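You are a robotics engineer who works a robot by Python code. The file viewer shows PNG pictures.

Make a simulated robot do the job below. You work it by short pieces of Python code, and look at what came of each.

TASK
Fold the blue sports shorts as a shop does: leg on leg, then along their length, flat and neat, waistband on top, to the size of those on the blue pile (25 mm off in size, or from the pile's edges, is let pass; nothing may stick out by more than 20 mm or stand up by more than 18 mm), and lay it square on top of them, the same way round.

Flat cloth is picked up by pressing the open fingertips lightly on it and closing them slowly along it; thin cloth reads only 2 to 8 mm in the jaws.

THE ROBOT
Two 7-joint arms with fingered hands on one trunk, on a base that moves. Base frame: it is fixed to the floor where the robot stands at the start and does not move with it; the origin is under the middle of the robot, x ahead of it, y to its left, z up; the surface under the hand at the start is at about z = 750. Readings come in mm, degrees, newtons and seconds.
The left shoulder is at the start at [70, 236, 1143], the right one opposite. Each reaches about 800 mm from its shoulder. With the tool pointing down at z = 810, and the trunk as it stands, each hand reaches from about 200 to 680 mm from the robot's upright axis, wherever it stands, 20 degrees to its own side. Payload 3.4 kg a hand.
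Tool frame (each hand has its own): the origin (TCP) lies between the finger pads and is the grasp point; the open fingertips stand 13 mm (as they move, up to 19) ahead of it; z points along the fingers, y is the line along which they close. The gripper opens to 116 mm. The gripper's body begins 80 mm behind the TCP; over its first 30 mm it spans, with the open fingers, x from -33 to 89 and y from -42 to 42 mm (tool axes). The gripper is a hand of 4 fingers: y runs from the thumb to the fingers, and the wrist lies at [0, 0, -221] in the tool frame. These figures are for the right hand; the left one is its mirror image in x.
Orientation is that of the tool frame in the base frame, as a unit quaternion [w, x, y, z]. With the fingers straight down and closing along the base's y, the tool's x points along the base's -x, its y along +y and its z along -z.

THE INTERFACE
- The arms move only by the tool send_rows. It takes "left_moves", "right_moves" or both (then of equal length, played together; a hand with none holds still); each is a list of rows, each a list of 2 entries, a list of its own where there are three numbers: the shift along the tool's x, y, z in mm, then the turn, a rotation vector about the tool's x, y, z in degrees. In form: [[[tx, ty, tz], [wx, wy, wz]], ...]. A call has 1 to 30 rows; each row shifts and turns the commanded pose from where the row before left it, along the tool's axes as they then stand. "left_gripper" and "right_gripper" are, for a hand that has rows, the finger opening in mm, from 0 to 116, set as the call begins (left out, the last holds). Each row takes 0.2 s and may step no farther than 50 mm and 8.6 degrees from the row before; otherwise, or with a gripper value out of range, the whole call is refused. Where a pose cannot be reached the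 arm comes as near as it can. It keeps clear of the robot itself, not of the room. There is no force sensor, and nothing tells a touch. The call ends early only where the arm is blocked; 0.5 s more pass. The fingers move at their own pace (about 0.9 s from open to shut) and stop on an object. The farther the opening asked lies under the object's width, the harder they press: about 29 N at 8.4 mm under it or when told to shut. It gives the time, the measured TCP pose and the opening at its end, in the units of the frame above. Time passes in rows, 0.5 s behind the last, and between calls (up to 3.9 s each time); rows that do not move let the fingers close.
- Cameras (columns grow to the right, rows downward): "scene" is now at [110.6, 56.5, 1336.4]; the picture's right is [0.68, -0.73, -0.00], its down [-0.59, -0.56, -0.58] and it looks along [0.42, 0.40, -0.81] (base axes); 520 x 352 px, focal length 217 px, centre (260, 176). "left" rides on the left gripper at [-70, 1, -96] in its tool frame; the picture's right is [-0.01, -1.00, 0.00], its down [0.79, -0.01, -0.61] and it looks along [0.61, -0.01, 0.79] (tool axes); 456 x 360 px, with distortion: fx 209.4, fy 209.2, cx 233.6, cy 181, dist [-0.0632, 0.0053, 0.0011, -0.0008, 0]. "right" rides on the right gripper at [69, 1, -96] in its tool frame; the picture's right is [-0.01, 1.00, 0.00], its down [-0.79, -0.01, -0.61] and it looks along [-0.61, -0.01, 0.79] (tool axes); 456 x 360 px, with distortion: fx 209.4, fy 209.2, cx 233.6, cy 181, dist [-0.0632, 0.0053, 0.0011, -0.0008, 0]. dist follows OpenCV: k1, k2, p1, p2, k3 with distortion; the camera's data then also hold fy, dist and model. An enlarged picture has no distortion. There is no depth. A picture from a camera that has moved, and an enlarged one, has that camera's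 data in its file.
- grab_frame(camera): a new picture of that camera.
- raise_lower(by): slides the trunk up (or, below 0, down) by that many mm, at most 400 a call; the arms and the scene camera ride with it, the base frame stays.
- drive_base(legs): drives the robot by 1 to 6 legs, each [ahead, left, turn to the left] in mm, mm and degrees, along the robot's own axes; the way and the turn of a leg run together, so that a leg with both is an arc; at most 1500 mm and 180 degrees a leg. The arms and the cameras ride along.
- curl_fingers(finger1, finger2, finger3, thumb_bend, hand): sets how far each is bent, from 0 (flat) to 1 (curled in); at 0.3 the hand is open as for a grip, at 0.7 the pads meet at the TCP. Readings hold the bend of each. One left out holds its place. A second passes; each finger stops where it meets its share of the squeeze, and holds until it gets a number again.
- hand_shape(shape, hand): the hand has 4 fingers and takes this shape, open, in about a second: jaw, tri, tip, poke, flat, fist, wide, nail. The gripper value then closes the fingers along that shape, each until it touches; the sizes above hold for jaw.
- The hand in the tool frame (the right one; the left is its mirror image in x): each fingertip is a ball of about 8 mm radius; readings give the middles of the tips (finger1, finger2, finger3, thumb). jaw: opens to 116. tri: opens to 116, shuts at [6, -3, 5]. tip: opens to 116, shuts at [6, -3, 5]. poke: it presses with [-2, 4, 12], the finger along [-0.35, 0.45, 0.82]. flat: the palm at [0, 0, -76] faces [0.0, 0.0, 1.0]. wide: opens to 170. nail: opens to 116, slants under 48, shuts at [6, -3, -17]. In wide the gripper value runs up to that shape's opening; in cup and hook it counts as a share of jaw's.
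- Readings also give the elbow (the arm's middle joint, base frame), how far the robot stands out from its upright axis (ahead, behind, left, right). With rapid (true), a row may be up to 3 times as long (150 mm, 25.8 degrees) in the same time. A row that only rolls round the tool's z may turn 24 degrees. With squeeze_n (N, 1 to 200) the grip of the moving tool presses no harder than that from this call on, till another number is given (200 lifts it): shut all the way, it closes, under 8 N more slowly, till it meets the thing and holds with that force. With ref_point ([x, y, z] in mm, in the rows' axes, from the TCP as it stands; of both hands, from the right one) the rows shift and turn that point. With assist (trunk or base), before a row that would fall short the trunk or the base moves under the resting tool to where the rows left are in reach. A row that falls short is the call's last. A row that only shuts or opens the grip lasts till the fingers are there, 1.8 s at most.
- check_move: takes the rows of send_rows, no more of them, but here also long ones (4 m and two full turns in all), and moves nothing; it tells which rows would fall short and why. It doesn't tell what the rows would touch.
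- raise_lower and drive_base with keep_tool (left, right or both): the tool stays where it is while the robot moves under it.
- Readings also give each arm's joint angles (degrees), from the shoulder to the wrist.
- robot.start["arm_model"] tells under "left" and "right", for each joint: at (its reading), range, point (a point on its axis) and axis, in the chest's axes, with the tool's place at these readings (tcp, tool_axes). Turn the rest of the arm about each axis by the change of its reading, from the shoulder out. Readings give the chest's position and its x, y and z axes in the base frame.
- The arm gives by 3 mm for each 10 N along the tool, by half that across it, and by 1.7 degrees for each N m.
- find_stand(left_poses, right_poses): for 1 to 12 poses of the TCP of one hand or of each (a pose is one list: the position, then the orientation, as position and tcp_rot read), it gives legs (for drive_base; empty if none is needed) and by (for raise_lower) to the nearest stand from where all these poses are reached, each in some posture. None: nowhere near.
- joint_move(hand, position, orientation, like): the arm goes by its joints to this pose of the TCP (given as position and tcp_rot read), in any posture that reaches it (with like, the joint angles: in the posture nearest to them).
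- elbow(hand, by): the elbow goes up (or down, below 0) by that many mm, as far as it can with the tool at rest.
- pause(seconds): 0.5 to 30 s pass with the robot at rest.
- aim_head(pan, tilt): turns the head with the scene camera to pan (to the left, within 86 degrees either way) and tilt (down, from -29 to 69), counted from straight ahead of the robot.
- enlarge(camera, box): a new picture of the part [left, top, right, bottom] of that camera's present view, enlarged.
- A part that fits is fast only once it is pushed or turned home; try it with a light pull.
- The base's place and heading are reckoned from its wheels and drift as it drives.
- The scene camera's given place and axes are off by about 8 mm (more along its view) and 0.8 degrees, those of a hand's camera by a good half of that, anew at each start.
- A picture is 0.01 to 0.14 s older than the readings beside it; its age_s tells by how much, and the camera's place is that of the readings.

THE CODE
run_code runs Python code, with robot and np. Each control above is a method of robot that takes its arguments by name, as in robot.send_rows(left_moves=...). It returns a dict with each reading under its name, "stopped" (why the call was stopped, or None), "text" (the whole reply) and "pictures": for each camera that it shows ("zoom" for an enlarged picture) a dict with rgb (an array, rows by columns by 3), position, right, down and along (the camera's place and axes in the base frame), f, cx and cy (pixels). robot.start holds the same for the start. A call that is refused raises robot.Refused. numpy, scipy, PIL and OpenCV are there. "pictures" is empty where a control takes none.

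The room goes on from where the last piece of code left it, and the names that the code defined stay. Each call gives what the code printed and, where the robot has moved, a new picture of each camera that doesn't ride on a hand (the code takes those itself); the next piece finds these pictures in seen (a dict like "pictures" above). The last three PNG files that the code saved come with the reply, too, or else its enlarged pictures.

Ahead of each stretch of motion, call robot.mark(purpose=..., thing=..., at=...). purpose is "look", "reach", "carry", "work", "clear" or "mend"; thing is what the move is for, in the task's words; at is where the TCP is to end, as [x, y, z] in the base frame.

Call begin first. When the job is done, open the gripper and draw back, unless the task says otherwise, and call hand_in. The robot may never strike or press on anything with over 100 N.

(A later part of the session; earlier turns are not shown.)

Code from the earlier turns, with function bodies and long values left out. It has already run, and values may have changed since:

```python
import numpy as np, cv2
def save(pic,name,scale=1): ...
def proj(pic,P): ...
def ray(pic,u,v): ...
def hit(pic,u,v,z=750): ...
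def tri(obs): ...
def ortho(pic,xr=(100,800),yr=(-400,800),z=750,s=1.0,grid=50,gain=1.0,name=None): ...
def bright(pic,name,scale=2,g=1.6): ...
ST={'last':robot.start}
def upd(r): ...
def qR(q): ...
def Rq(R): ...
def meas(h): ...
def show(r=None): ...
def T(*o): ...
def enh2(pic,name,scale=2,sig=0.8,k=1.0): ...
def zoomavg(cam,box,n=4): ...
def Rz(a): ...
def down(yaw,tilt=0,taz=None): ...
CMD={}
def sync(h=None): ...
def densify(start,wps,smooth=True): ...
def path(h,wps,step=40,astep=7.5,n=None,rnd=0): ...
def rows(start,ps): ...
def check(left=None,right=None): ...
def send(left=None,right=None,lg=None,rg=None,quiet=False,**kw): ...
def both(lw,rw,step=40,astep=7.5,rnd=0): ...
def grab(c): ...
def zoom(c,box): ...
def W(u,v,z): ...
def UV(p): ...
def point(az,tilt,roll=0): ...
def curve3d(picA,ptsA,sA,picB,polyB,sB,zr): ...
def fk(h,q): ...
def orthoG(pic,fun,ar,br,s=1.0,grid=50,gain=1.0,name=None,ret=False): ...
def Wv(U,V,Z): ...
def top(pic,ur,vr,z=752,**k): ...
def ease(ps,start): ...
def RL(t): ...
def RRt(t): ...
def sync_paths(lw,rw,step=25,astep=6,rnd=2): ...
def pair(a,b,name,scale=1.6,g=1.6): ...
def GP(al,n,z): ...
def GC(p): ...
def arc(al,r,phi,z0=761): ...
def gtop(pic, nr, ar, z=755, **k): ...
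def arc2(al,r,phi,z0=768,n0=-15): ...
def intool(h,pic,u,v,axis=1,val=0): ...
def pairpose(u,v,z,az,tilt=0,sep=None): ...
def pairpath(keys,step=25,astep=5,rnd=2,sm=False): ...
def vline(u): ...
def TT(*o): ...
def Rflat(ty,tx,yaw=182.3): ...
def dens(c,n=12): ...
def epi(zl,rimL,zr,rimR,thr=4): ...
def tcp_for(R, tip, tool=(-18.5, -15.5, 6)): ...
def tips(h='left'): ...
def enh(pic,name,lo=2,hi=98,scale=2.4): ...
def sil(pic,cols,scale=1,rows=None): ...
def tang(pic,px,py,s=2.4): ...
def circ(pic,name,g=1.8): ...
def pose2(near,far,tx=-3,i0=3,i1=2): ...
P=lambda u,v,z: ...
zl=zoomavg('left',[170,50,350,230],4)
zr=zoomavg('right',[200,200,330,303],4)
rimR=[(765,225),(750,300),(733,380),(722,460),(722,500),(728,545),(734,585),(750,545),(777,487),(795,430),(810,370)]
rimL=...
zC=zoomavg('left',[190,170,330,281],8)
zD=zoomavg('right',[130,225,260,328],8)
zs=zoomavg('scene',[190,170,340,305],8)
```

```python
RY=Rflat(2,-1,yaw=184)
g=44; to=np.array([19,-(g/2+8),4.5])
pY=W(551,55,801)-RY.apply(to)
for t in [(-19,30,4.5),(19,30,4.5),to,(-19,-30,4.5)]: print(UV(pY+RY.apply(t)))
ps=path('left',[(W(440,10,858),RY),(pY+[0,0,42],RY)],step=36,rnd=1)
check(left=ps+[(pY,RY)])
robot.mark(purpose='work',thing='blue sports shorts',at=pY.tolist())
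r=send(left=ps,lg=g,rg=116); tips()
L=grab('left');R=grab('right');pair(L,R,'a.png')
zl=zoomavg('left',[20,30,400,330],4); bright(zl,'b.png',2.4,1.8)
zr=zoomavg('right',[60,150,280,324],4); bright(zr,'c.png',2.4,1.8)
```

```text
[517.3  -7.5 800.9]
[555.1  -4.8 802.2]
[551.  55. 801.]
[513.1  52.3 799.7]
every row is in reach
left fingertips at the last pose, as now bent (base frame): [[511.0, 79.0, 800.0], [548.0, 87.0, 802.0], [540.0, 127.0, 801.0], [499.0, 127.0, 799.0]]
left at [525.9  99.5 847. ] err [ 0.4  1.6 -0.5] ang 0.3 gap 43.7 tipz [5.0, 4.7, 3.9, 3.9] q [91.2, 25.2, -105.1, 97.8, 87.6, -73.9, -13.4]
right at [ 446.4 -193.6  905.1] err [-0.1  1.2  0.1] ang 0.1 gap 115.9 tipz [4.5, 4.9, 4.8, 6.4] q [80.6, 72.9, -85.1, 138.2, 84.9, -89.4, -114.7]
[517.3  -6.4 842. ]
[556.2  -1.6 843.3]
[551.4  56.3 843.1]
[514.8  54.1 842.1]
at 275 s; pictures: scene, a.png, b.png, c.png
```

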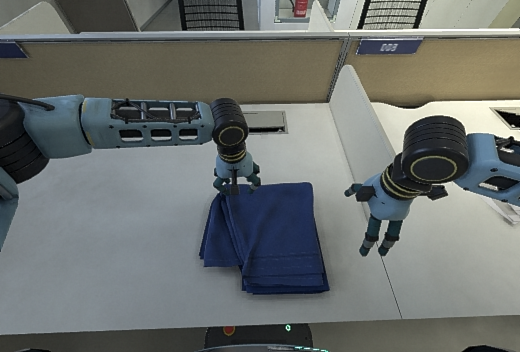

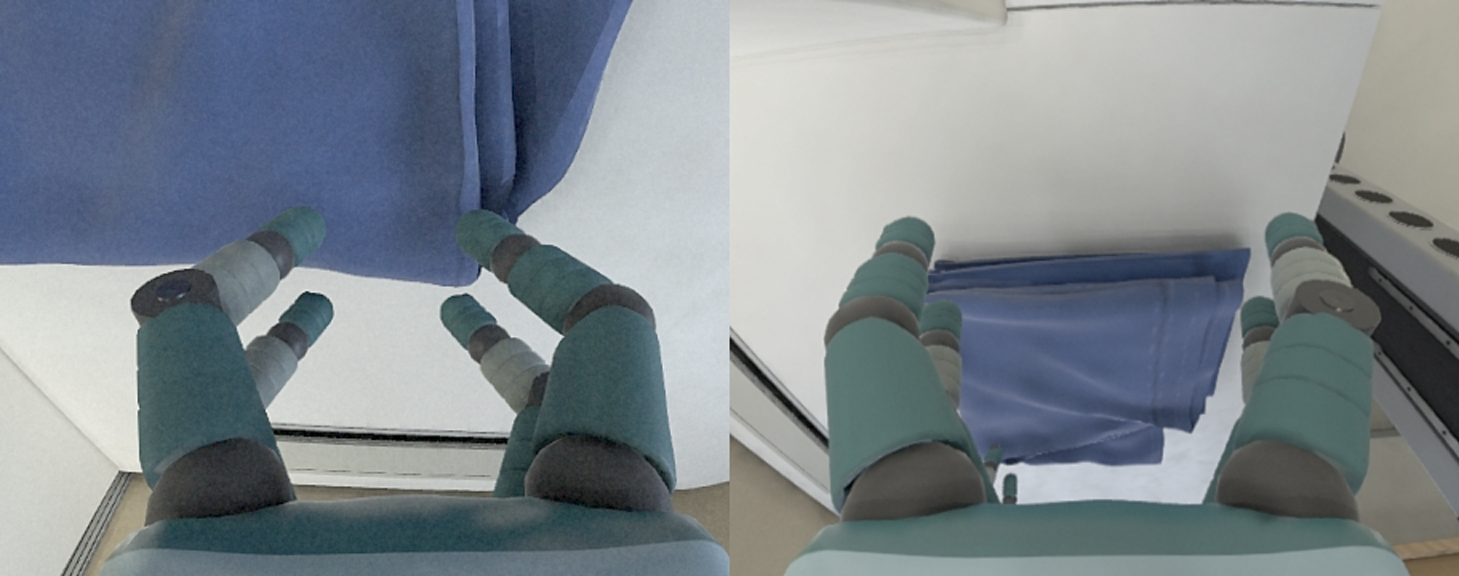

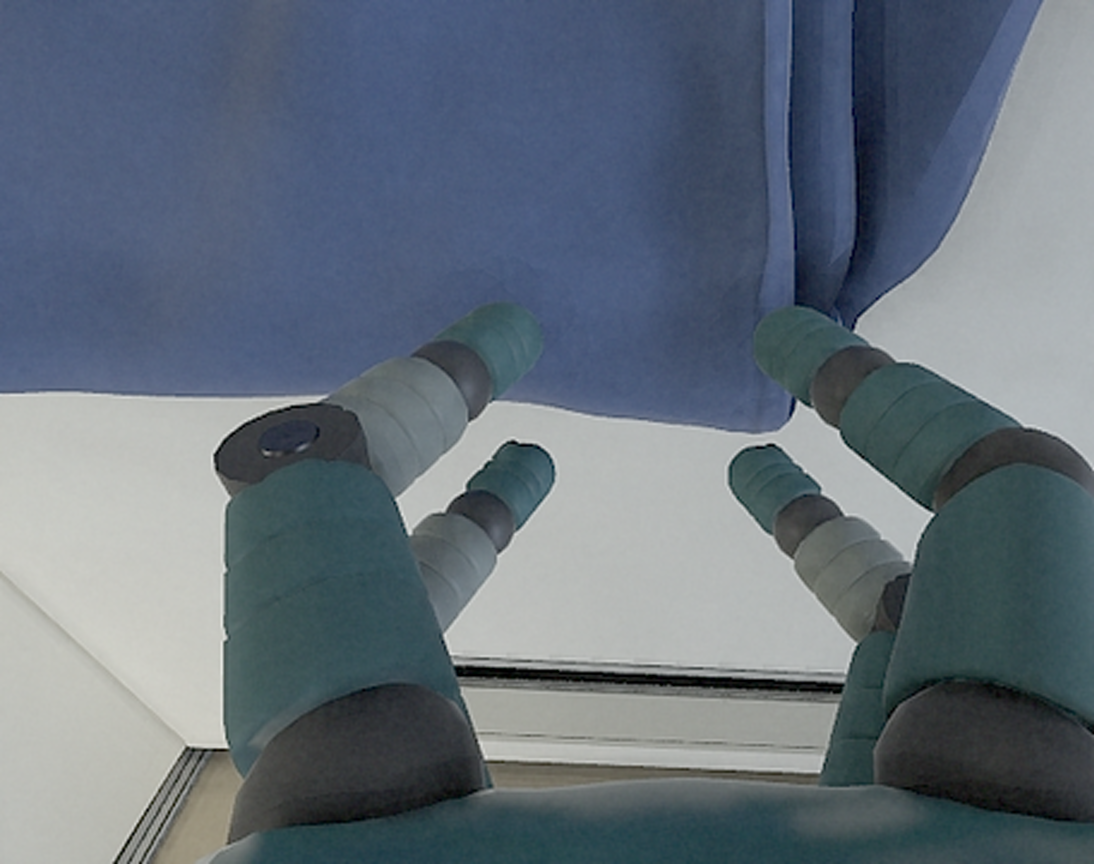

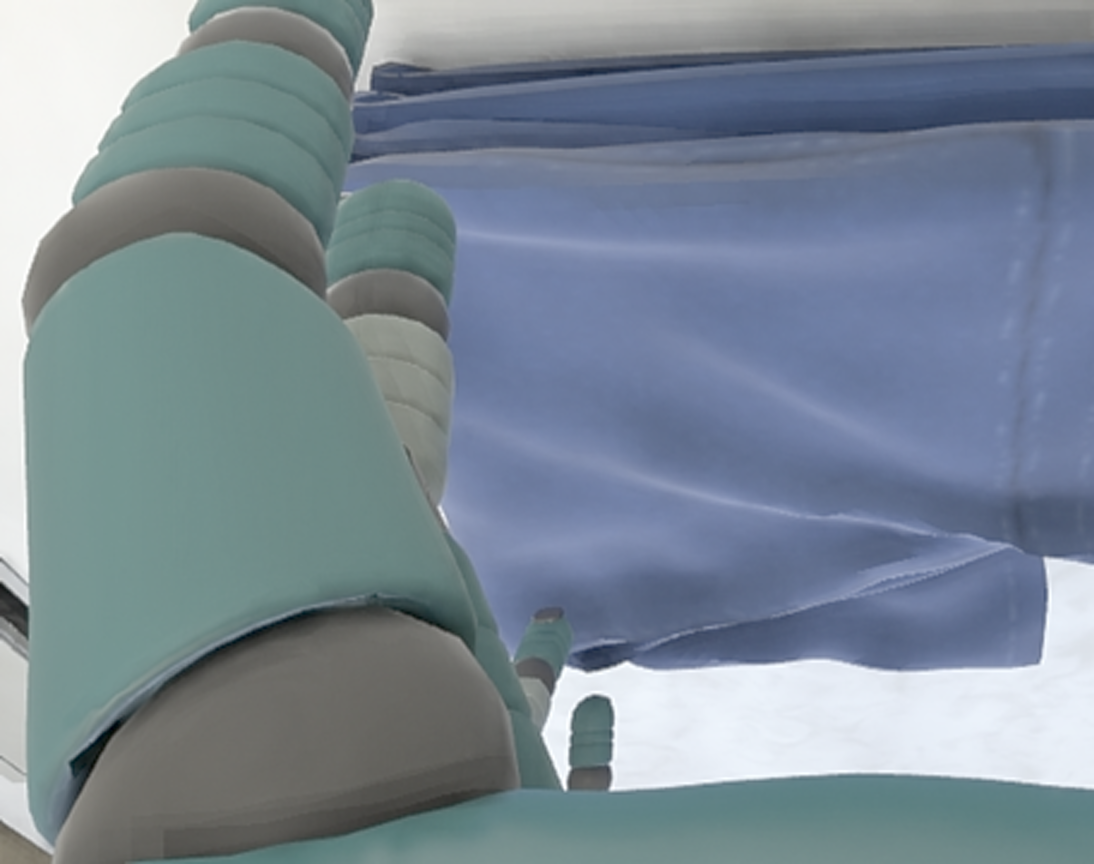

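```python
for px,py in [(0,393),(100,391),(300,396),(520,403),(650,420),(760,432)]:
    o,d=tang(zl,px,py); print('L',px,[np.round(o+d*(z-o[2])/d[2],1).tolist() for z in (800,805,810,815)])
for px,py in [(793,100),(795,280),(795,405)]: print(UV(hit(zl,px/2.4,py/2.4,813)))
zs=zoomavg('scene',[185,165,345,305],8); bright(zs,'a.png',2.4,2.0)
top(zs,(250,600),(-220,150),z=795,s=2.6,gain=2.2,name='b.png')
```

```text
L 0 [[576.2, -172.5, 800.0], [572.1, -165.6, 805.0], [568.1, -158.8, 810.0], [564.0, -151.9, 815.0]]
L 100 [[572.4, -139.4, 800.0], [568.5, -133.7, 805.0], [564.6, -128.0, 810.0], [560.7, -122.3, 815.0]]
L 300 [[568.5, -75.5, 800.0], [564.8, -72.1, 805.0], [561.0, -68.6, 810.0], [557.2, -65.2, 815.0]]
L 520 [[564.9, -5.4, 800.0], [561.3, -4.4, 805.0], [557.6, -3.5, 810.0], [554.0, -2.5, 815.0]]
L 650 [[567.9, 36.7, 800.0], [564.1, 36.2, 805.0], [560.4, 35.6, 810.0], [556.6, 35.1, 815.0]]
L 760 [[569.5, 73.4, 800.0], [565.7, 71.6, 805.0], [561.9, 69.7, 810.0], [558.1, 67.9, 815.0]]
[475.3  54.8 813. ]
[512.2  65.8 813. ]
[548.9  76.2 813. ]
at 275 s; pictures: a.png, b.png
```

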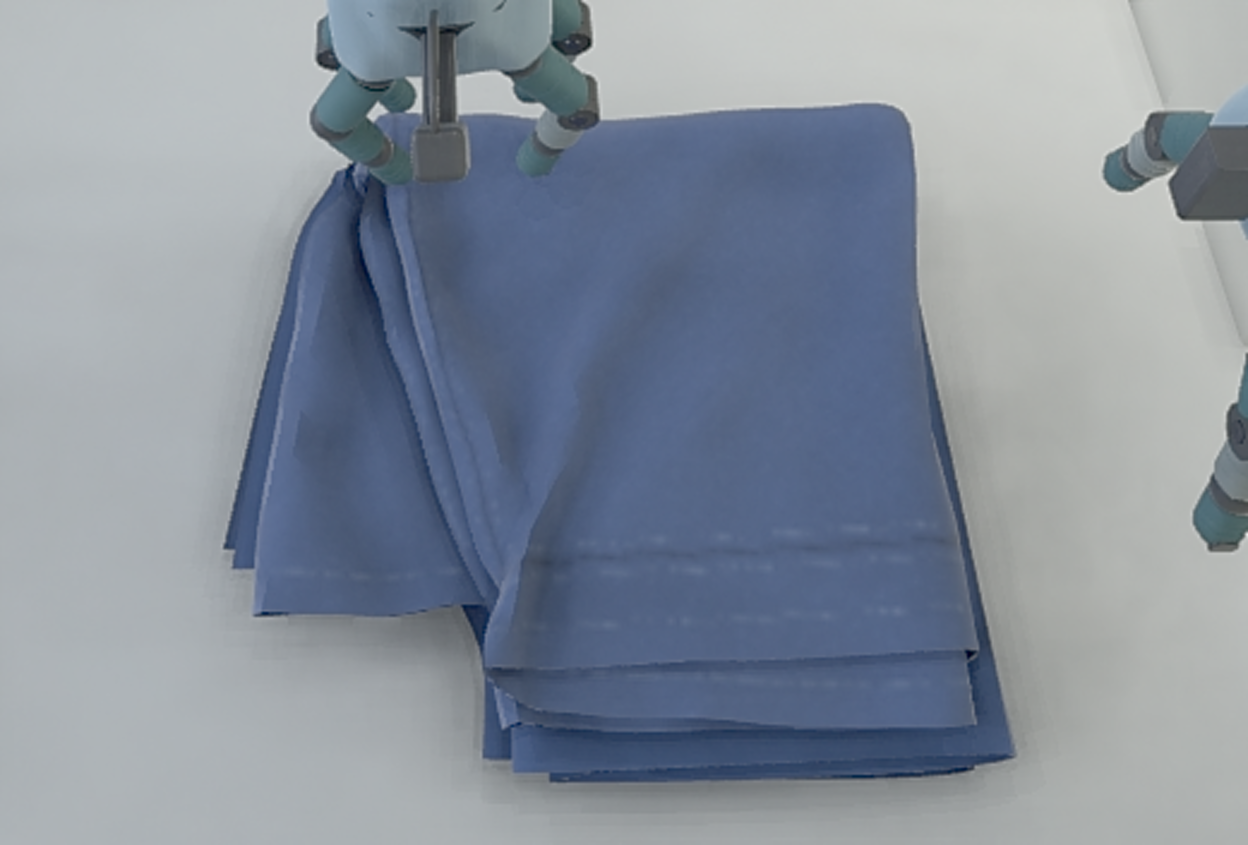

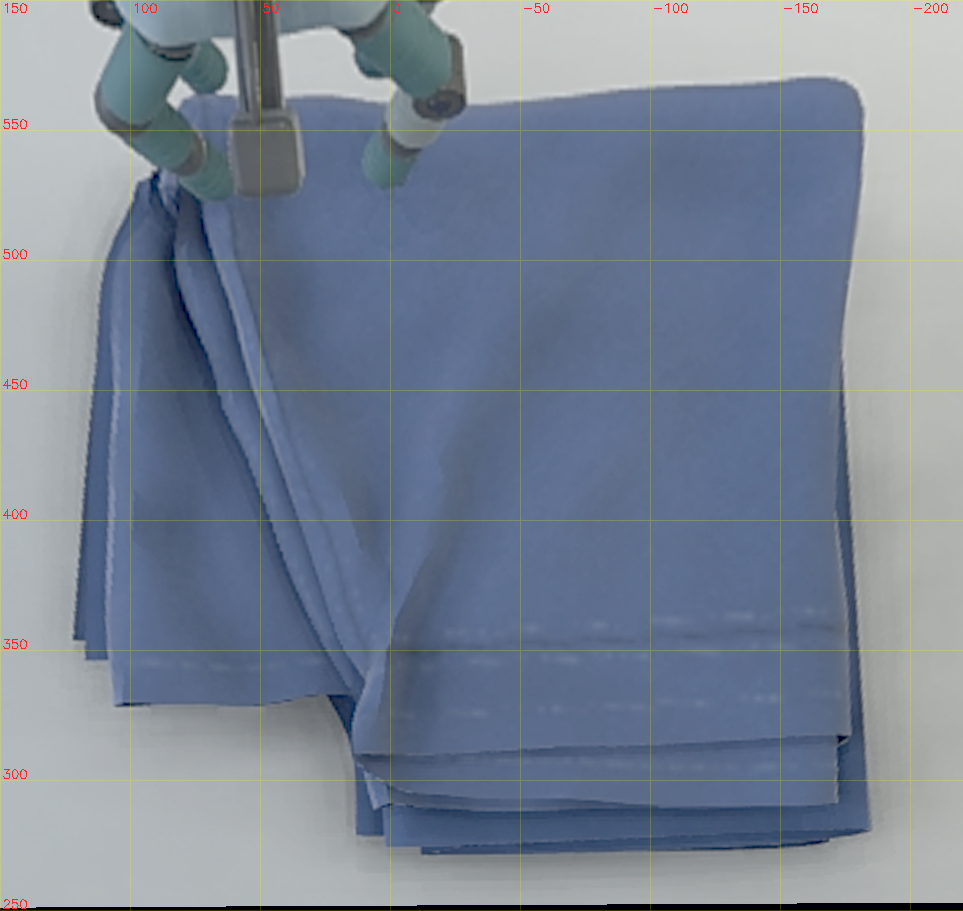

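```python
RY=Rflat(1,0,yaw=181)
tp=np.array(ST['last']['left_fingertips'])
pY=W(547,56,800.5)-RY.apply(tp[2])
for t in tp: print(UV(pY+RY.apply(t)))
robot.mark(purpose='work',thing='blue sports shorts',at=pY.tolist())
ps=[(pY+np.array([0,0,d]),RY) for d in (30,18,10,5,2,0,0)]
r=send(left=ps); tips()
L=grab('left');R=grab('right');pair(L,R,'a.png')
zl=zoomavg('left',[150,60,400,257],4); bright(zl,'b.png',2.4,1.8)
```

```text
[509.7  -4.9 798.7]
[548.7  -2.1 799.7]
[547.   56.  800.5]
[510.3  55.7 799.9]
left at [521.1 100.6 804.9] err [1.2 1.4 0.8] ang 0.1 gap 44.0 tipz [5.0, 4.4, 3.9, 3.9] q [86.8, 23.6, -107.5, 95.1, 84.0, -71.2, -16.0]
[511.1  -3.7 799.5]
[549.7  -2.7 800.8]
[548.3  57.2 801.4]
[511.6  56.9 800.7]
at 277 s; pictures: scene, a.png, b.png
```

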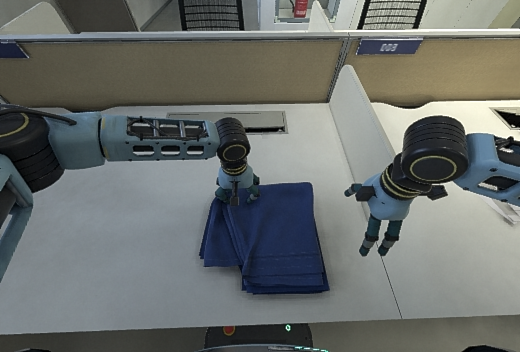

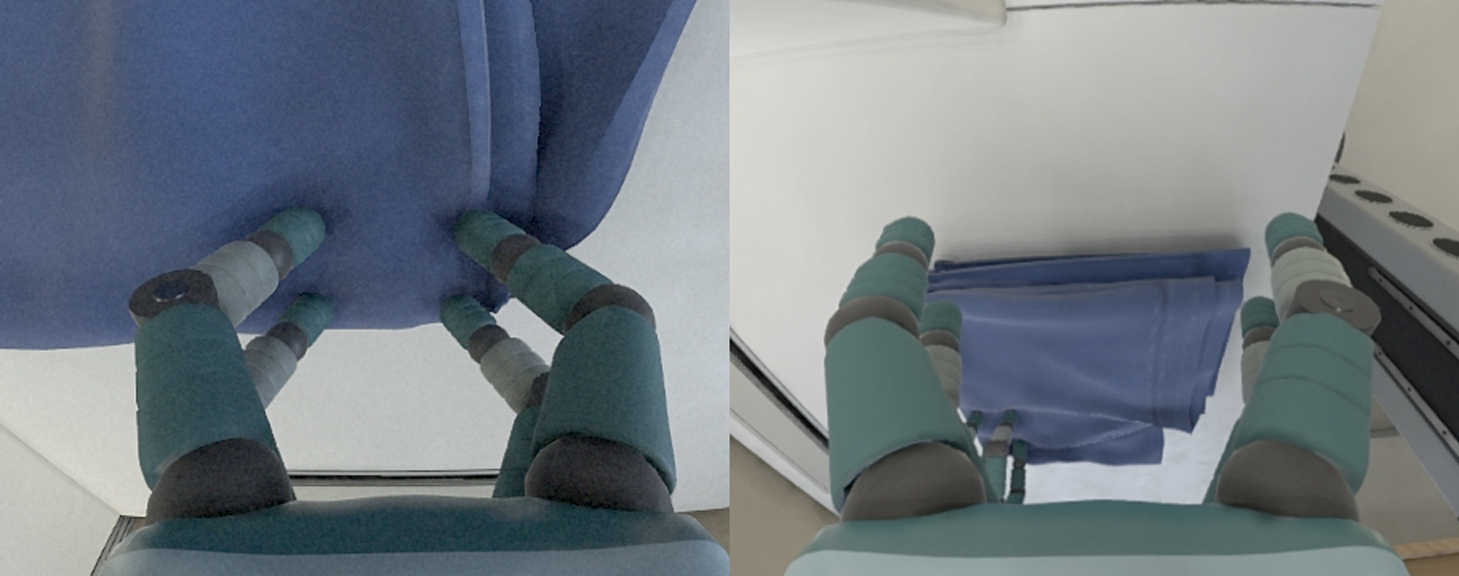

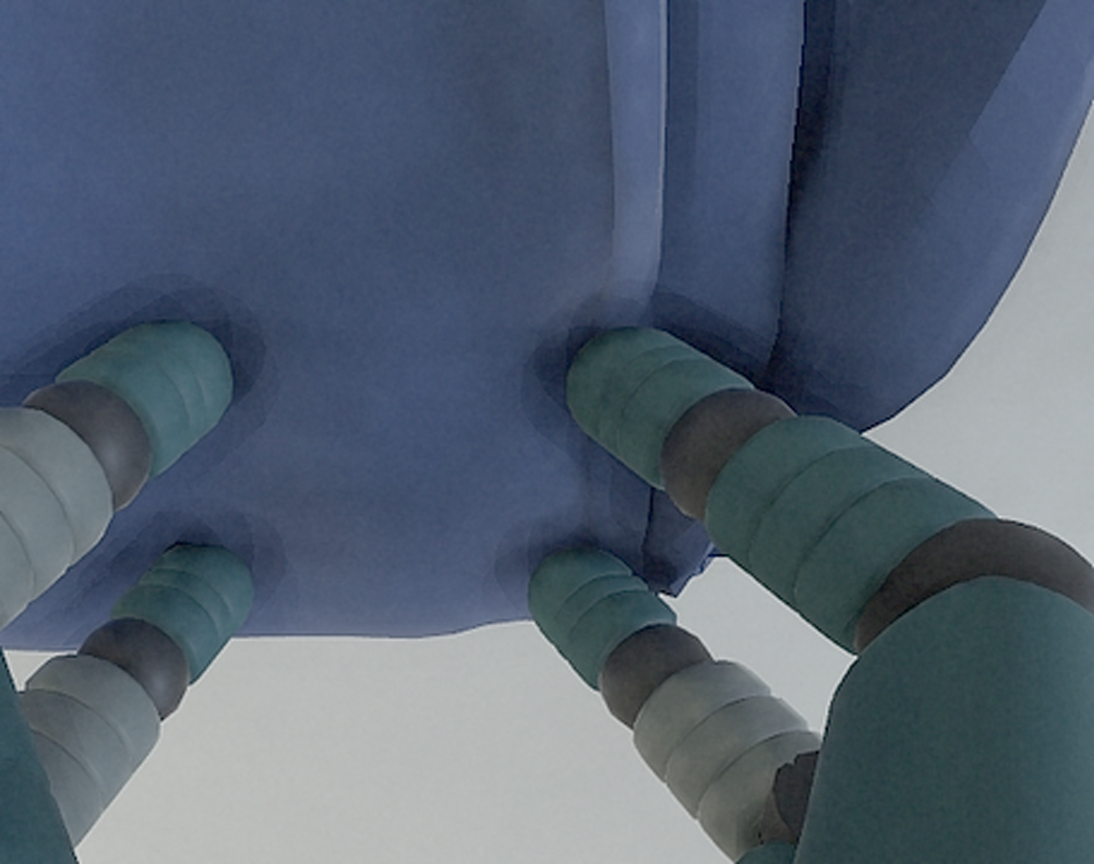

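```python
robot.mark(purpose='work',thing='blue sports shorts',at=(pY+[0,0,-2]).tolist())
r=send(left=[(pY+np.array([0,0,-2]),RY)]*2); 
pU=W(490,-45,868)
robot.mark(purpose='clear',thing='blue sports shorts',at=pU.tolist())
ps=[(pY+np.array([0,0,d]),RY) for d in (5,16,30)]
CM=CMD['left']; CMD['left']=ps[-1]; ps+=path('left',[(pY+[-3,-8,50],RY),(pU,RY)],step=26,rnd=1); CMD['left']=CM
r=send(left=ps)
L=grab('left');R=grab('right');pair(L,R,'a.png')
zl=zoomavg('left',[30,60,430,300],4); bright(zl,'b.png',2.4,1.8)
zr=zoomavg('right',[130,225,260,328],6); enh(zr,'c.png',10,99.8)
```

```text
left at [521.2 100.6 804. ] err [1.3 1.4 1.9] ang 0.1 gap 44.6 tipz [4.1, 3.8, 4.9, 3.9] q [86.6, 23.5, -107.5, 94.9, 84.0, -71.2, -16.1]
left at [492.4  25.4 867.5] err [ 0.9  1.8 -0.5] ang 0.2 gap 44.3 tipz [5.2, 5.4, 4.9, 3.9] q [92.0, 14.2, -102.2, 98.1, 89.1, -78.2, -5.2]
at 280 s; pictures: scene, a.png, b.png, c.png
```

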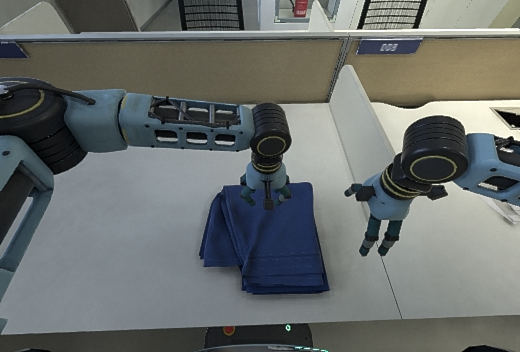

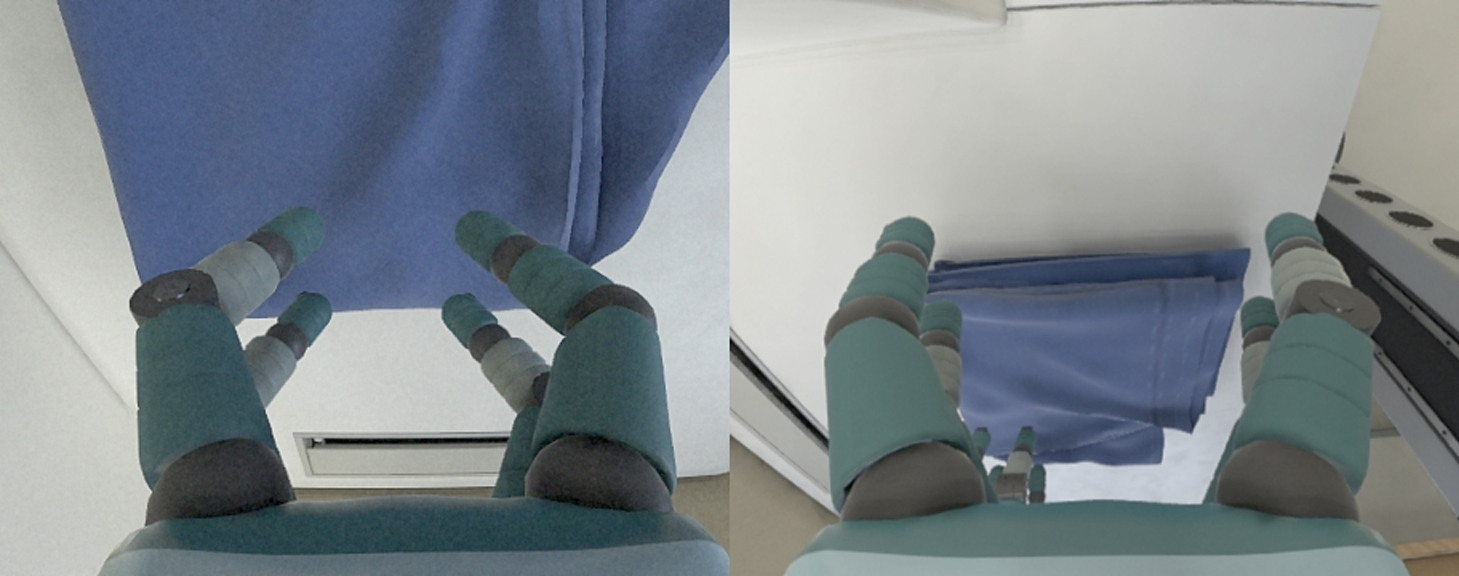

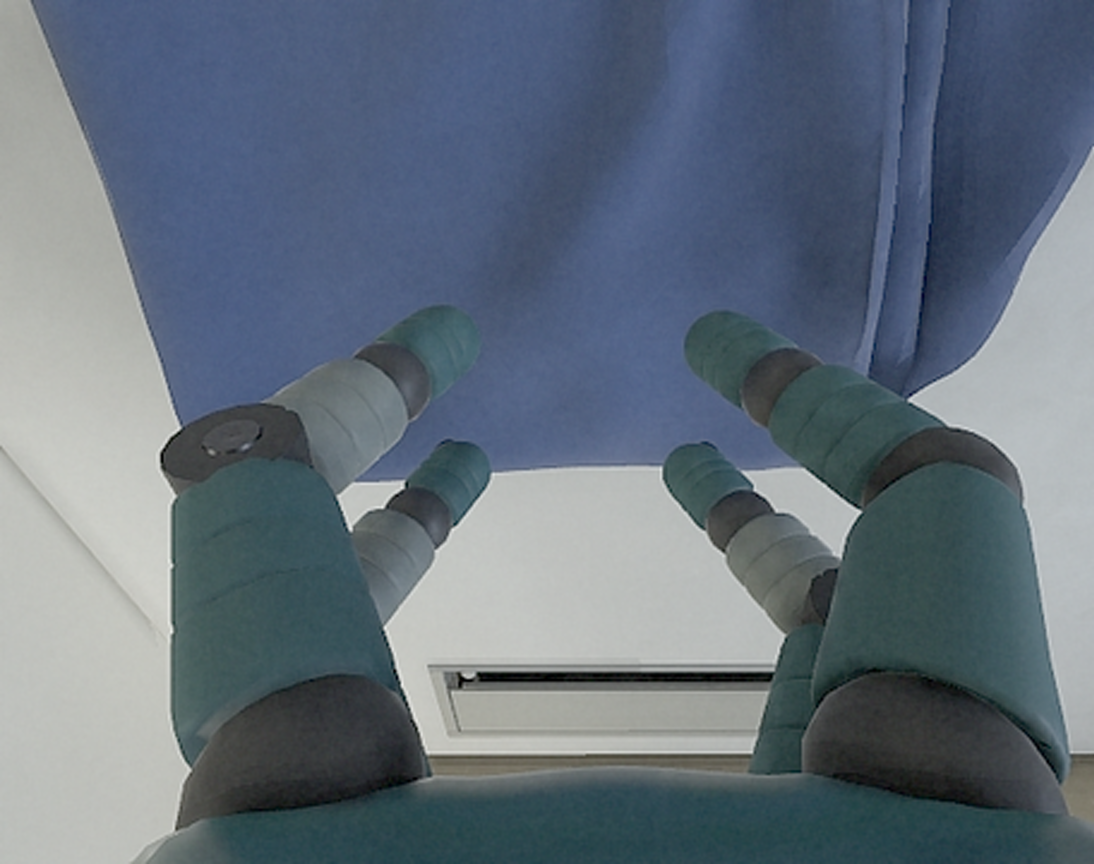

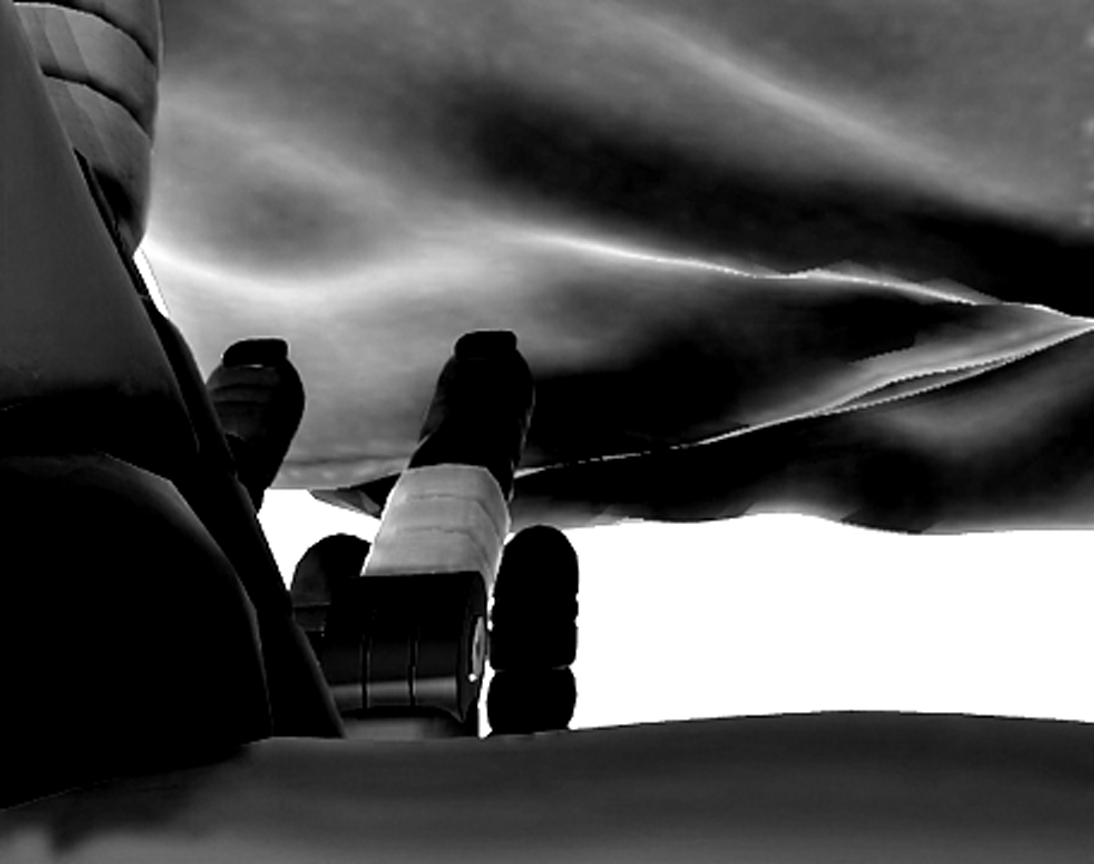

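```python
for px,py in [(360,484),(520,469),(640,466),(780,468)]:
    o,d=tang(zl,px,py); print('L',px,[np.round(o+d*(z-o[2])/d[2],1).tolist() for z in (800,805,810)])
print([UV(hit(zl,x/2.4,y/2.4,800)).tolist() for x,y in [(40,20),(100,170),(178,420)]])
RZ=Rflat(1,0,yaw=185)
tp=np.array(ST['last']['left_fingertips'])
pZ=W(555,-163,799)-RZ.apply(tp[1])
for t in tp: print(UV(pZ+RZ.apply(t)))
ps=path('left',[(pZ+[0,3,48],RZ),(pZ+[0,0,28],RZ)],step=28,rnd=1)+[(pZ+np.array([0,0,d]),RZ) for d in (17,9,4,1,0,0,0)]
check(left=ps)
```

```text
L 360 [[576.4, -124.4, 800.0], [571.6, -121.9, 805.0], [566.8, -119.5, 810.0]]
L 520 [[566.1, -56.4, 800.0], [561.6, -56.1, 805.0], [557.1, -55.8, 810.0]]
L 640 [[563.2, -6.8, 800.0], [558.8, -8.0, 805.0], [554.4, -9.2, 810.0]]
L 780 [[562.8, 51.5, 800.0], [558.4, 48.5, 805.0], [554.0, 45.5, 810.0]]
[[423.3, -170.3, 800.0], [456.4, -172.7, 800.0], [544.2, -187.2, 800.0]]
[ 517.6 -166.9  798.5]
[ 555. -163.  799.]
[ 550.4 -103.4  799.4]
[ 513.1 -106.4  799.8]
every row is in reach
left fingertips at the last pose, as now bent (base frame): [[536.0, -91.0, 798.0], [573.0, -83.0, 799.0], [560.0, -24.0, 799.0], [524.0, -33.0, 799.0]]
at 280 s; pictures: scene
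```

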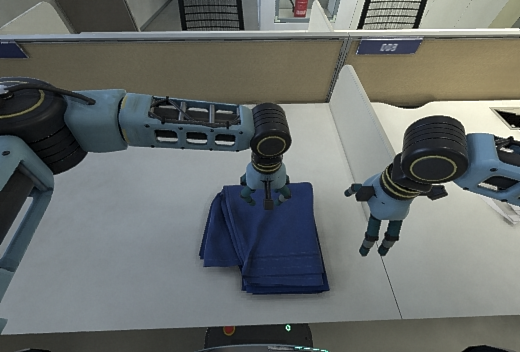

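```python
robot.mark(purpose='work',thing='blue sports shorts',at=pZ.tolist())
r=send(left=ps); tips()
L=grab('left');R=grab('right');pair(L,R,'a.png')
zl=zoomavg('left',[100,60,400,297],4); bright(zl,'b.png',2.4,1.8)
```

```text
left at [548.  -57.4 805.7] err [0.9 1.9 1.7] ang 0.2 gap 43.4 tipz [5.2, 5.4, 4.6, 4.9] q [82.4, -8.9, -104.2, 62.9, 87.9, -74.6, -12.1]
[ 518.8 -165.1  800.2]
[ 556.2 -161.3  800.7]
[ 551.2 -100.6  801.4]
[ 513.7 -105.1  800.4]
at 283 s; pictures: scene, a.png, b.png
```

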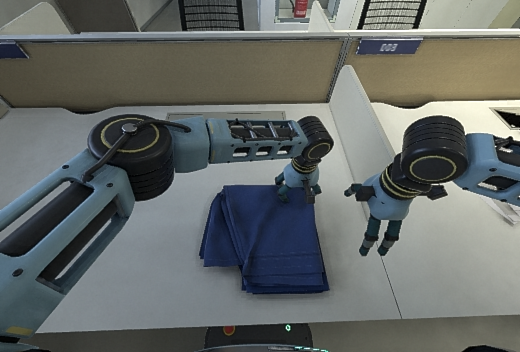

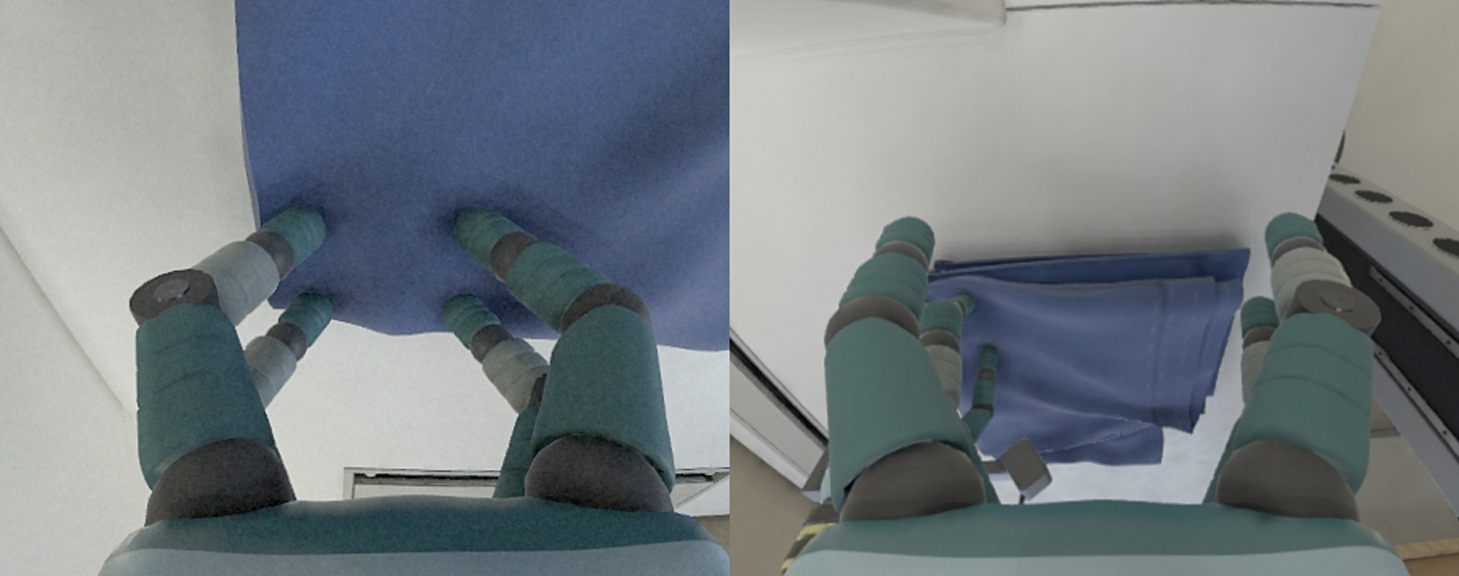

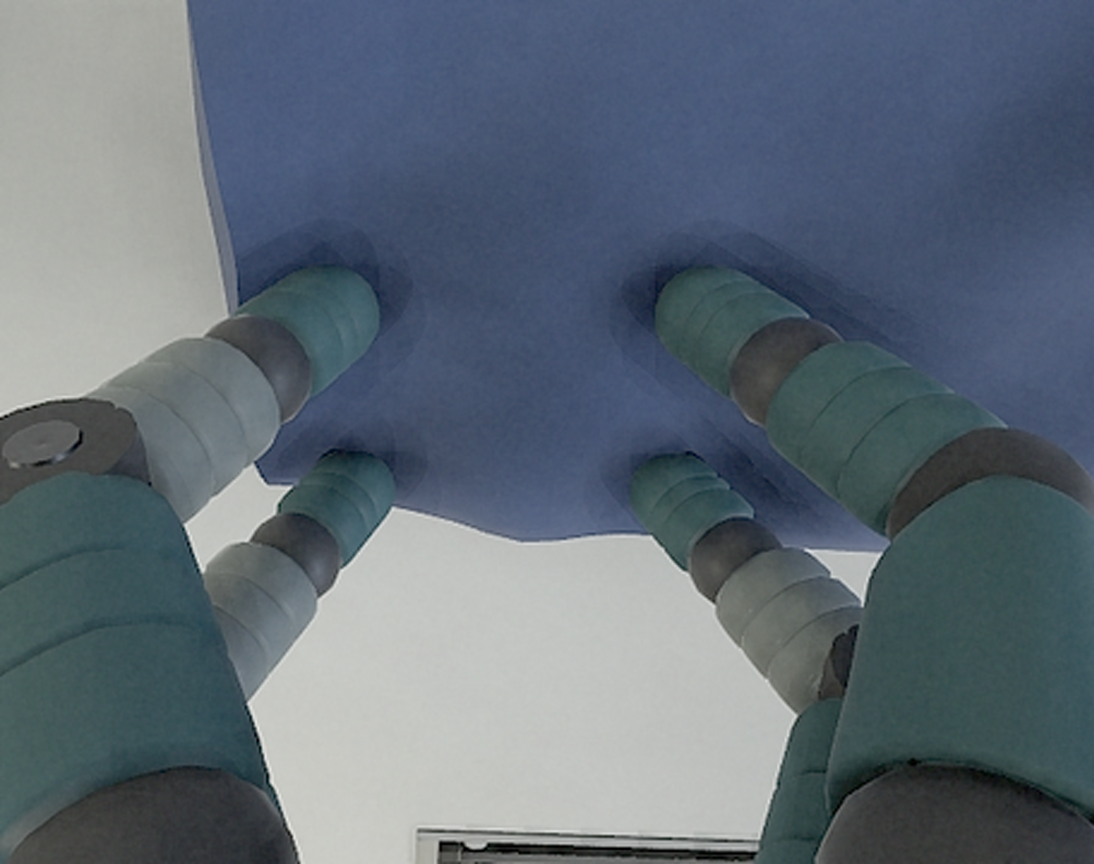

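```python
RU=Rflat(7,0); pU=W(335,-55,850)
robot.mark(purpose='clear',thing='blue sports shorts',at=pU.tolist())
ps=[(pZ+np.array([0,0,d]),RZ) for d in (6,18,34)]
r=send(left=ps,quiet=True)
ps=path('left',[(pZ+[-15,5,58],RZ),(W(430,-90,862),RU),(pU,RU)],step=36,rnd=1)
r=send(left=ps,lg=116)
L=grab('left');R=grab('right');pair(L,R,'a.png')
zl=zoomavg('left',[90,130,370,300],6); bright(zl,'b.png',2.4,1.8)
zr=zoomavg('right',[115,150,335,324],6); bright(zr,'c.png',2.4,1.6)
```

```text
left at [340.6  -6.4 849.4] err [ 1.2  1.4 -0.6] ang 0.1 gap 114.7 tipz [5.5, 4.6, 5.3, 3.7] q [93.9, 7.1, -107.2, 126.3, 76.7, -77.7, 33.1]
at 286 s; pictures: scene, a.png, b.png, c.png
```

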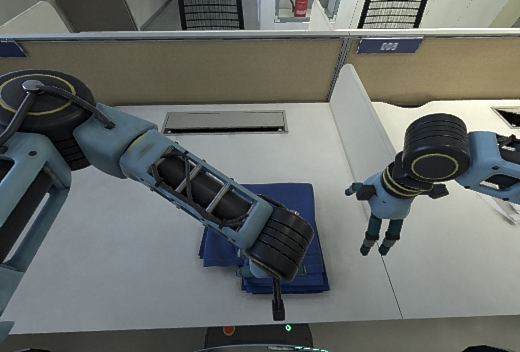

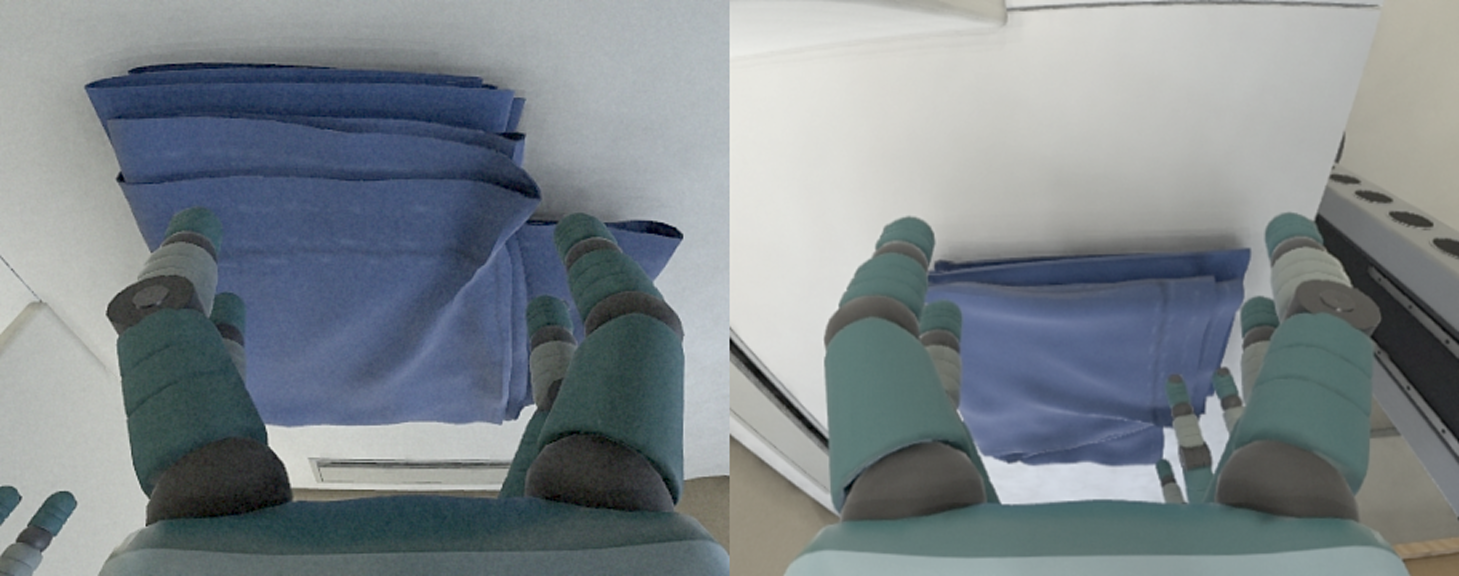

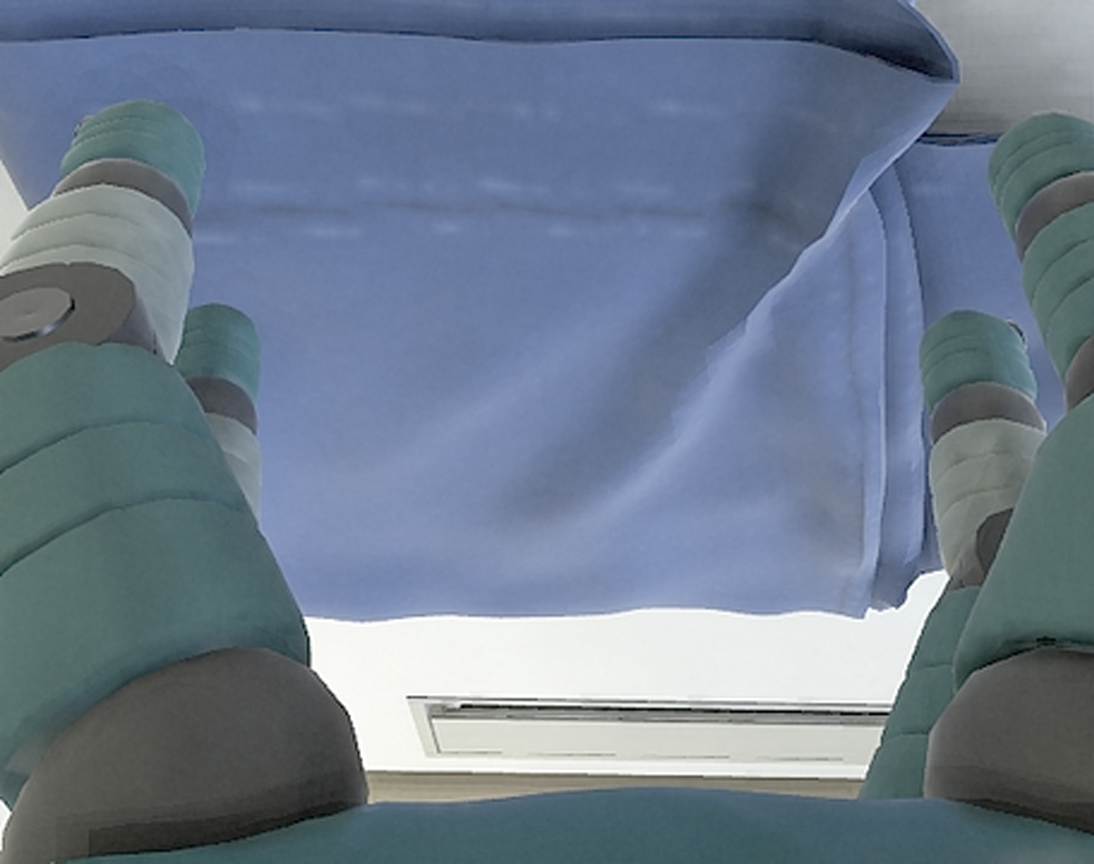

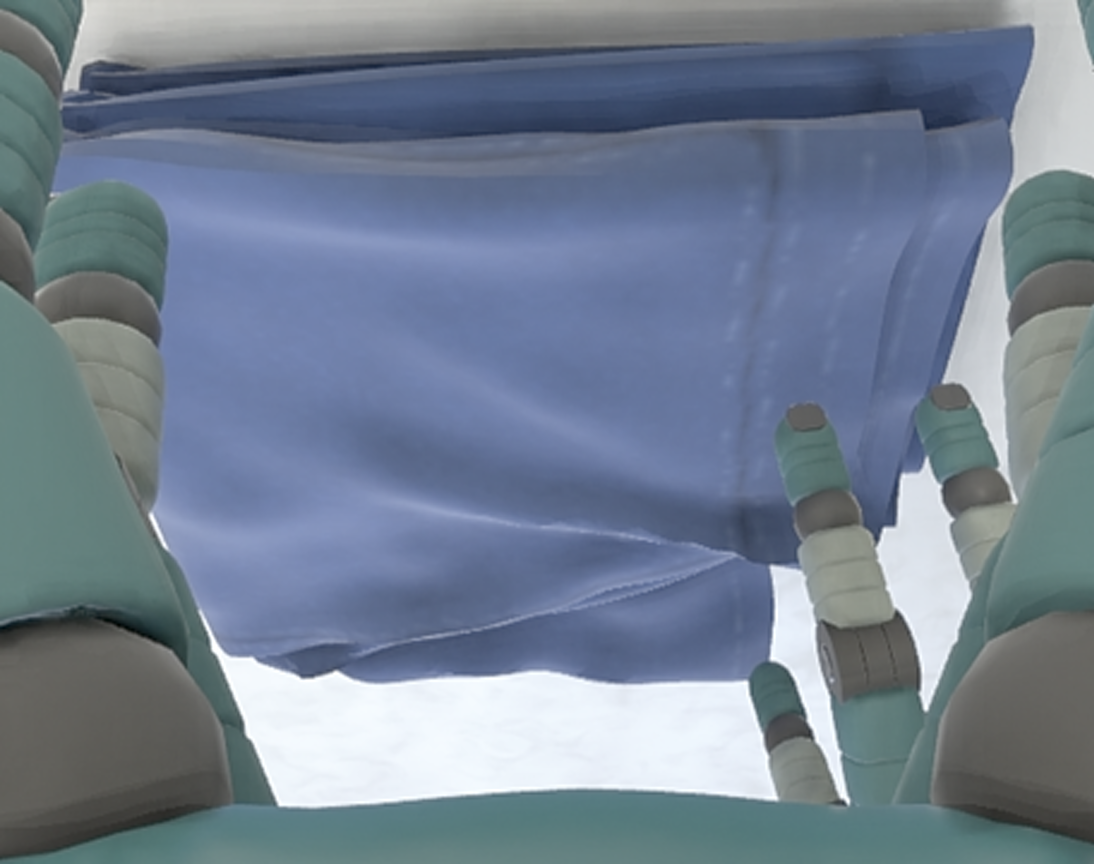

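```python
for px,py in [(310,617),(350,621),(440,616),(560,618),(670,608),(760,613),(862,618)]:
    o,d=tang(zl,px,py); print('L',px,[np.round(o+d*(u-o[0])/d[0],1).tolist() for u in (550,558)])
zr2=zoomavg('right',[200,230,320,300],6); bright(zr2,'b.png',2.4,1.8)
zl2=zoomavg('left',[240,90,360,230],6); bright(zl2,'a.png',2.4,1.8)
print('edge')
epi(zl,[(880,210),(886,290),(884,400),(884,480),(880,540),(874,580),(866,612)],zr,[(735,558),(640,588),(560,612),(460,630),(390,643),(360,648),(330,643),(260,656),(220,656)])
```

```text
L 310 [[550.0, -137.9, 811.3], [558.0, -140.1, 807.9]]
L 350 [[550.0, -122.8, 812.4], [558.0, -124.6, 809.1]]
L 440 [[550.0, -89.5, 809.6], [558.0, -90.4, 806.2]]
L 560 [[550.0, -44.0, 809.2], [558.0, -43.6, 805.7]]
L 670 [[550.0, -1.3, 804.1], [558.0, 0.2, 800.5]]
L 760 [[550.0, 33.7, 805.1], [558.0, 36.2, 801.6]]
L 862 [[550.0, 73.5, 806.0], [558.0, 77.1, 802.5]]
edge
(880, 210) [([735.0, 558.0], [361.5, 20.0, 798.0], 2.0)]
(886, 290) [([688.0, 573.0], [380.1, 25.7, 802.2], 0.3)]
(884, 400) [([600.0, 600.0], [413.0, 34.4, 808.3], 0.3)]
(884, 480) [([510.0, 621.0], [447.0, 45.4, 810.5], 0.3)]
(880, 540) [([419.0, 638.0], [482.4, 56.5, 810.5], 0.2)]
(874, 580) [([355.0, 647.0], [508.0, 62.7, 811.2], 0.0)]
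(866, 612) [([283.0, 652.0], [537.8, 70.3, 809.2], 0.0)]
at 286 s; pictures: b.png, a.png
```

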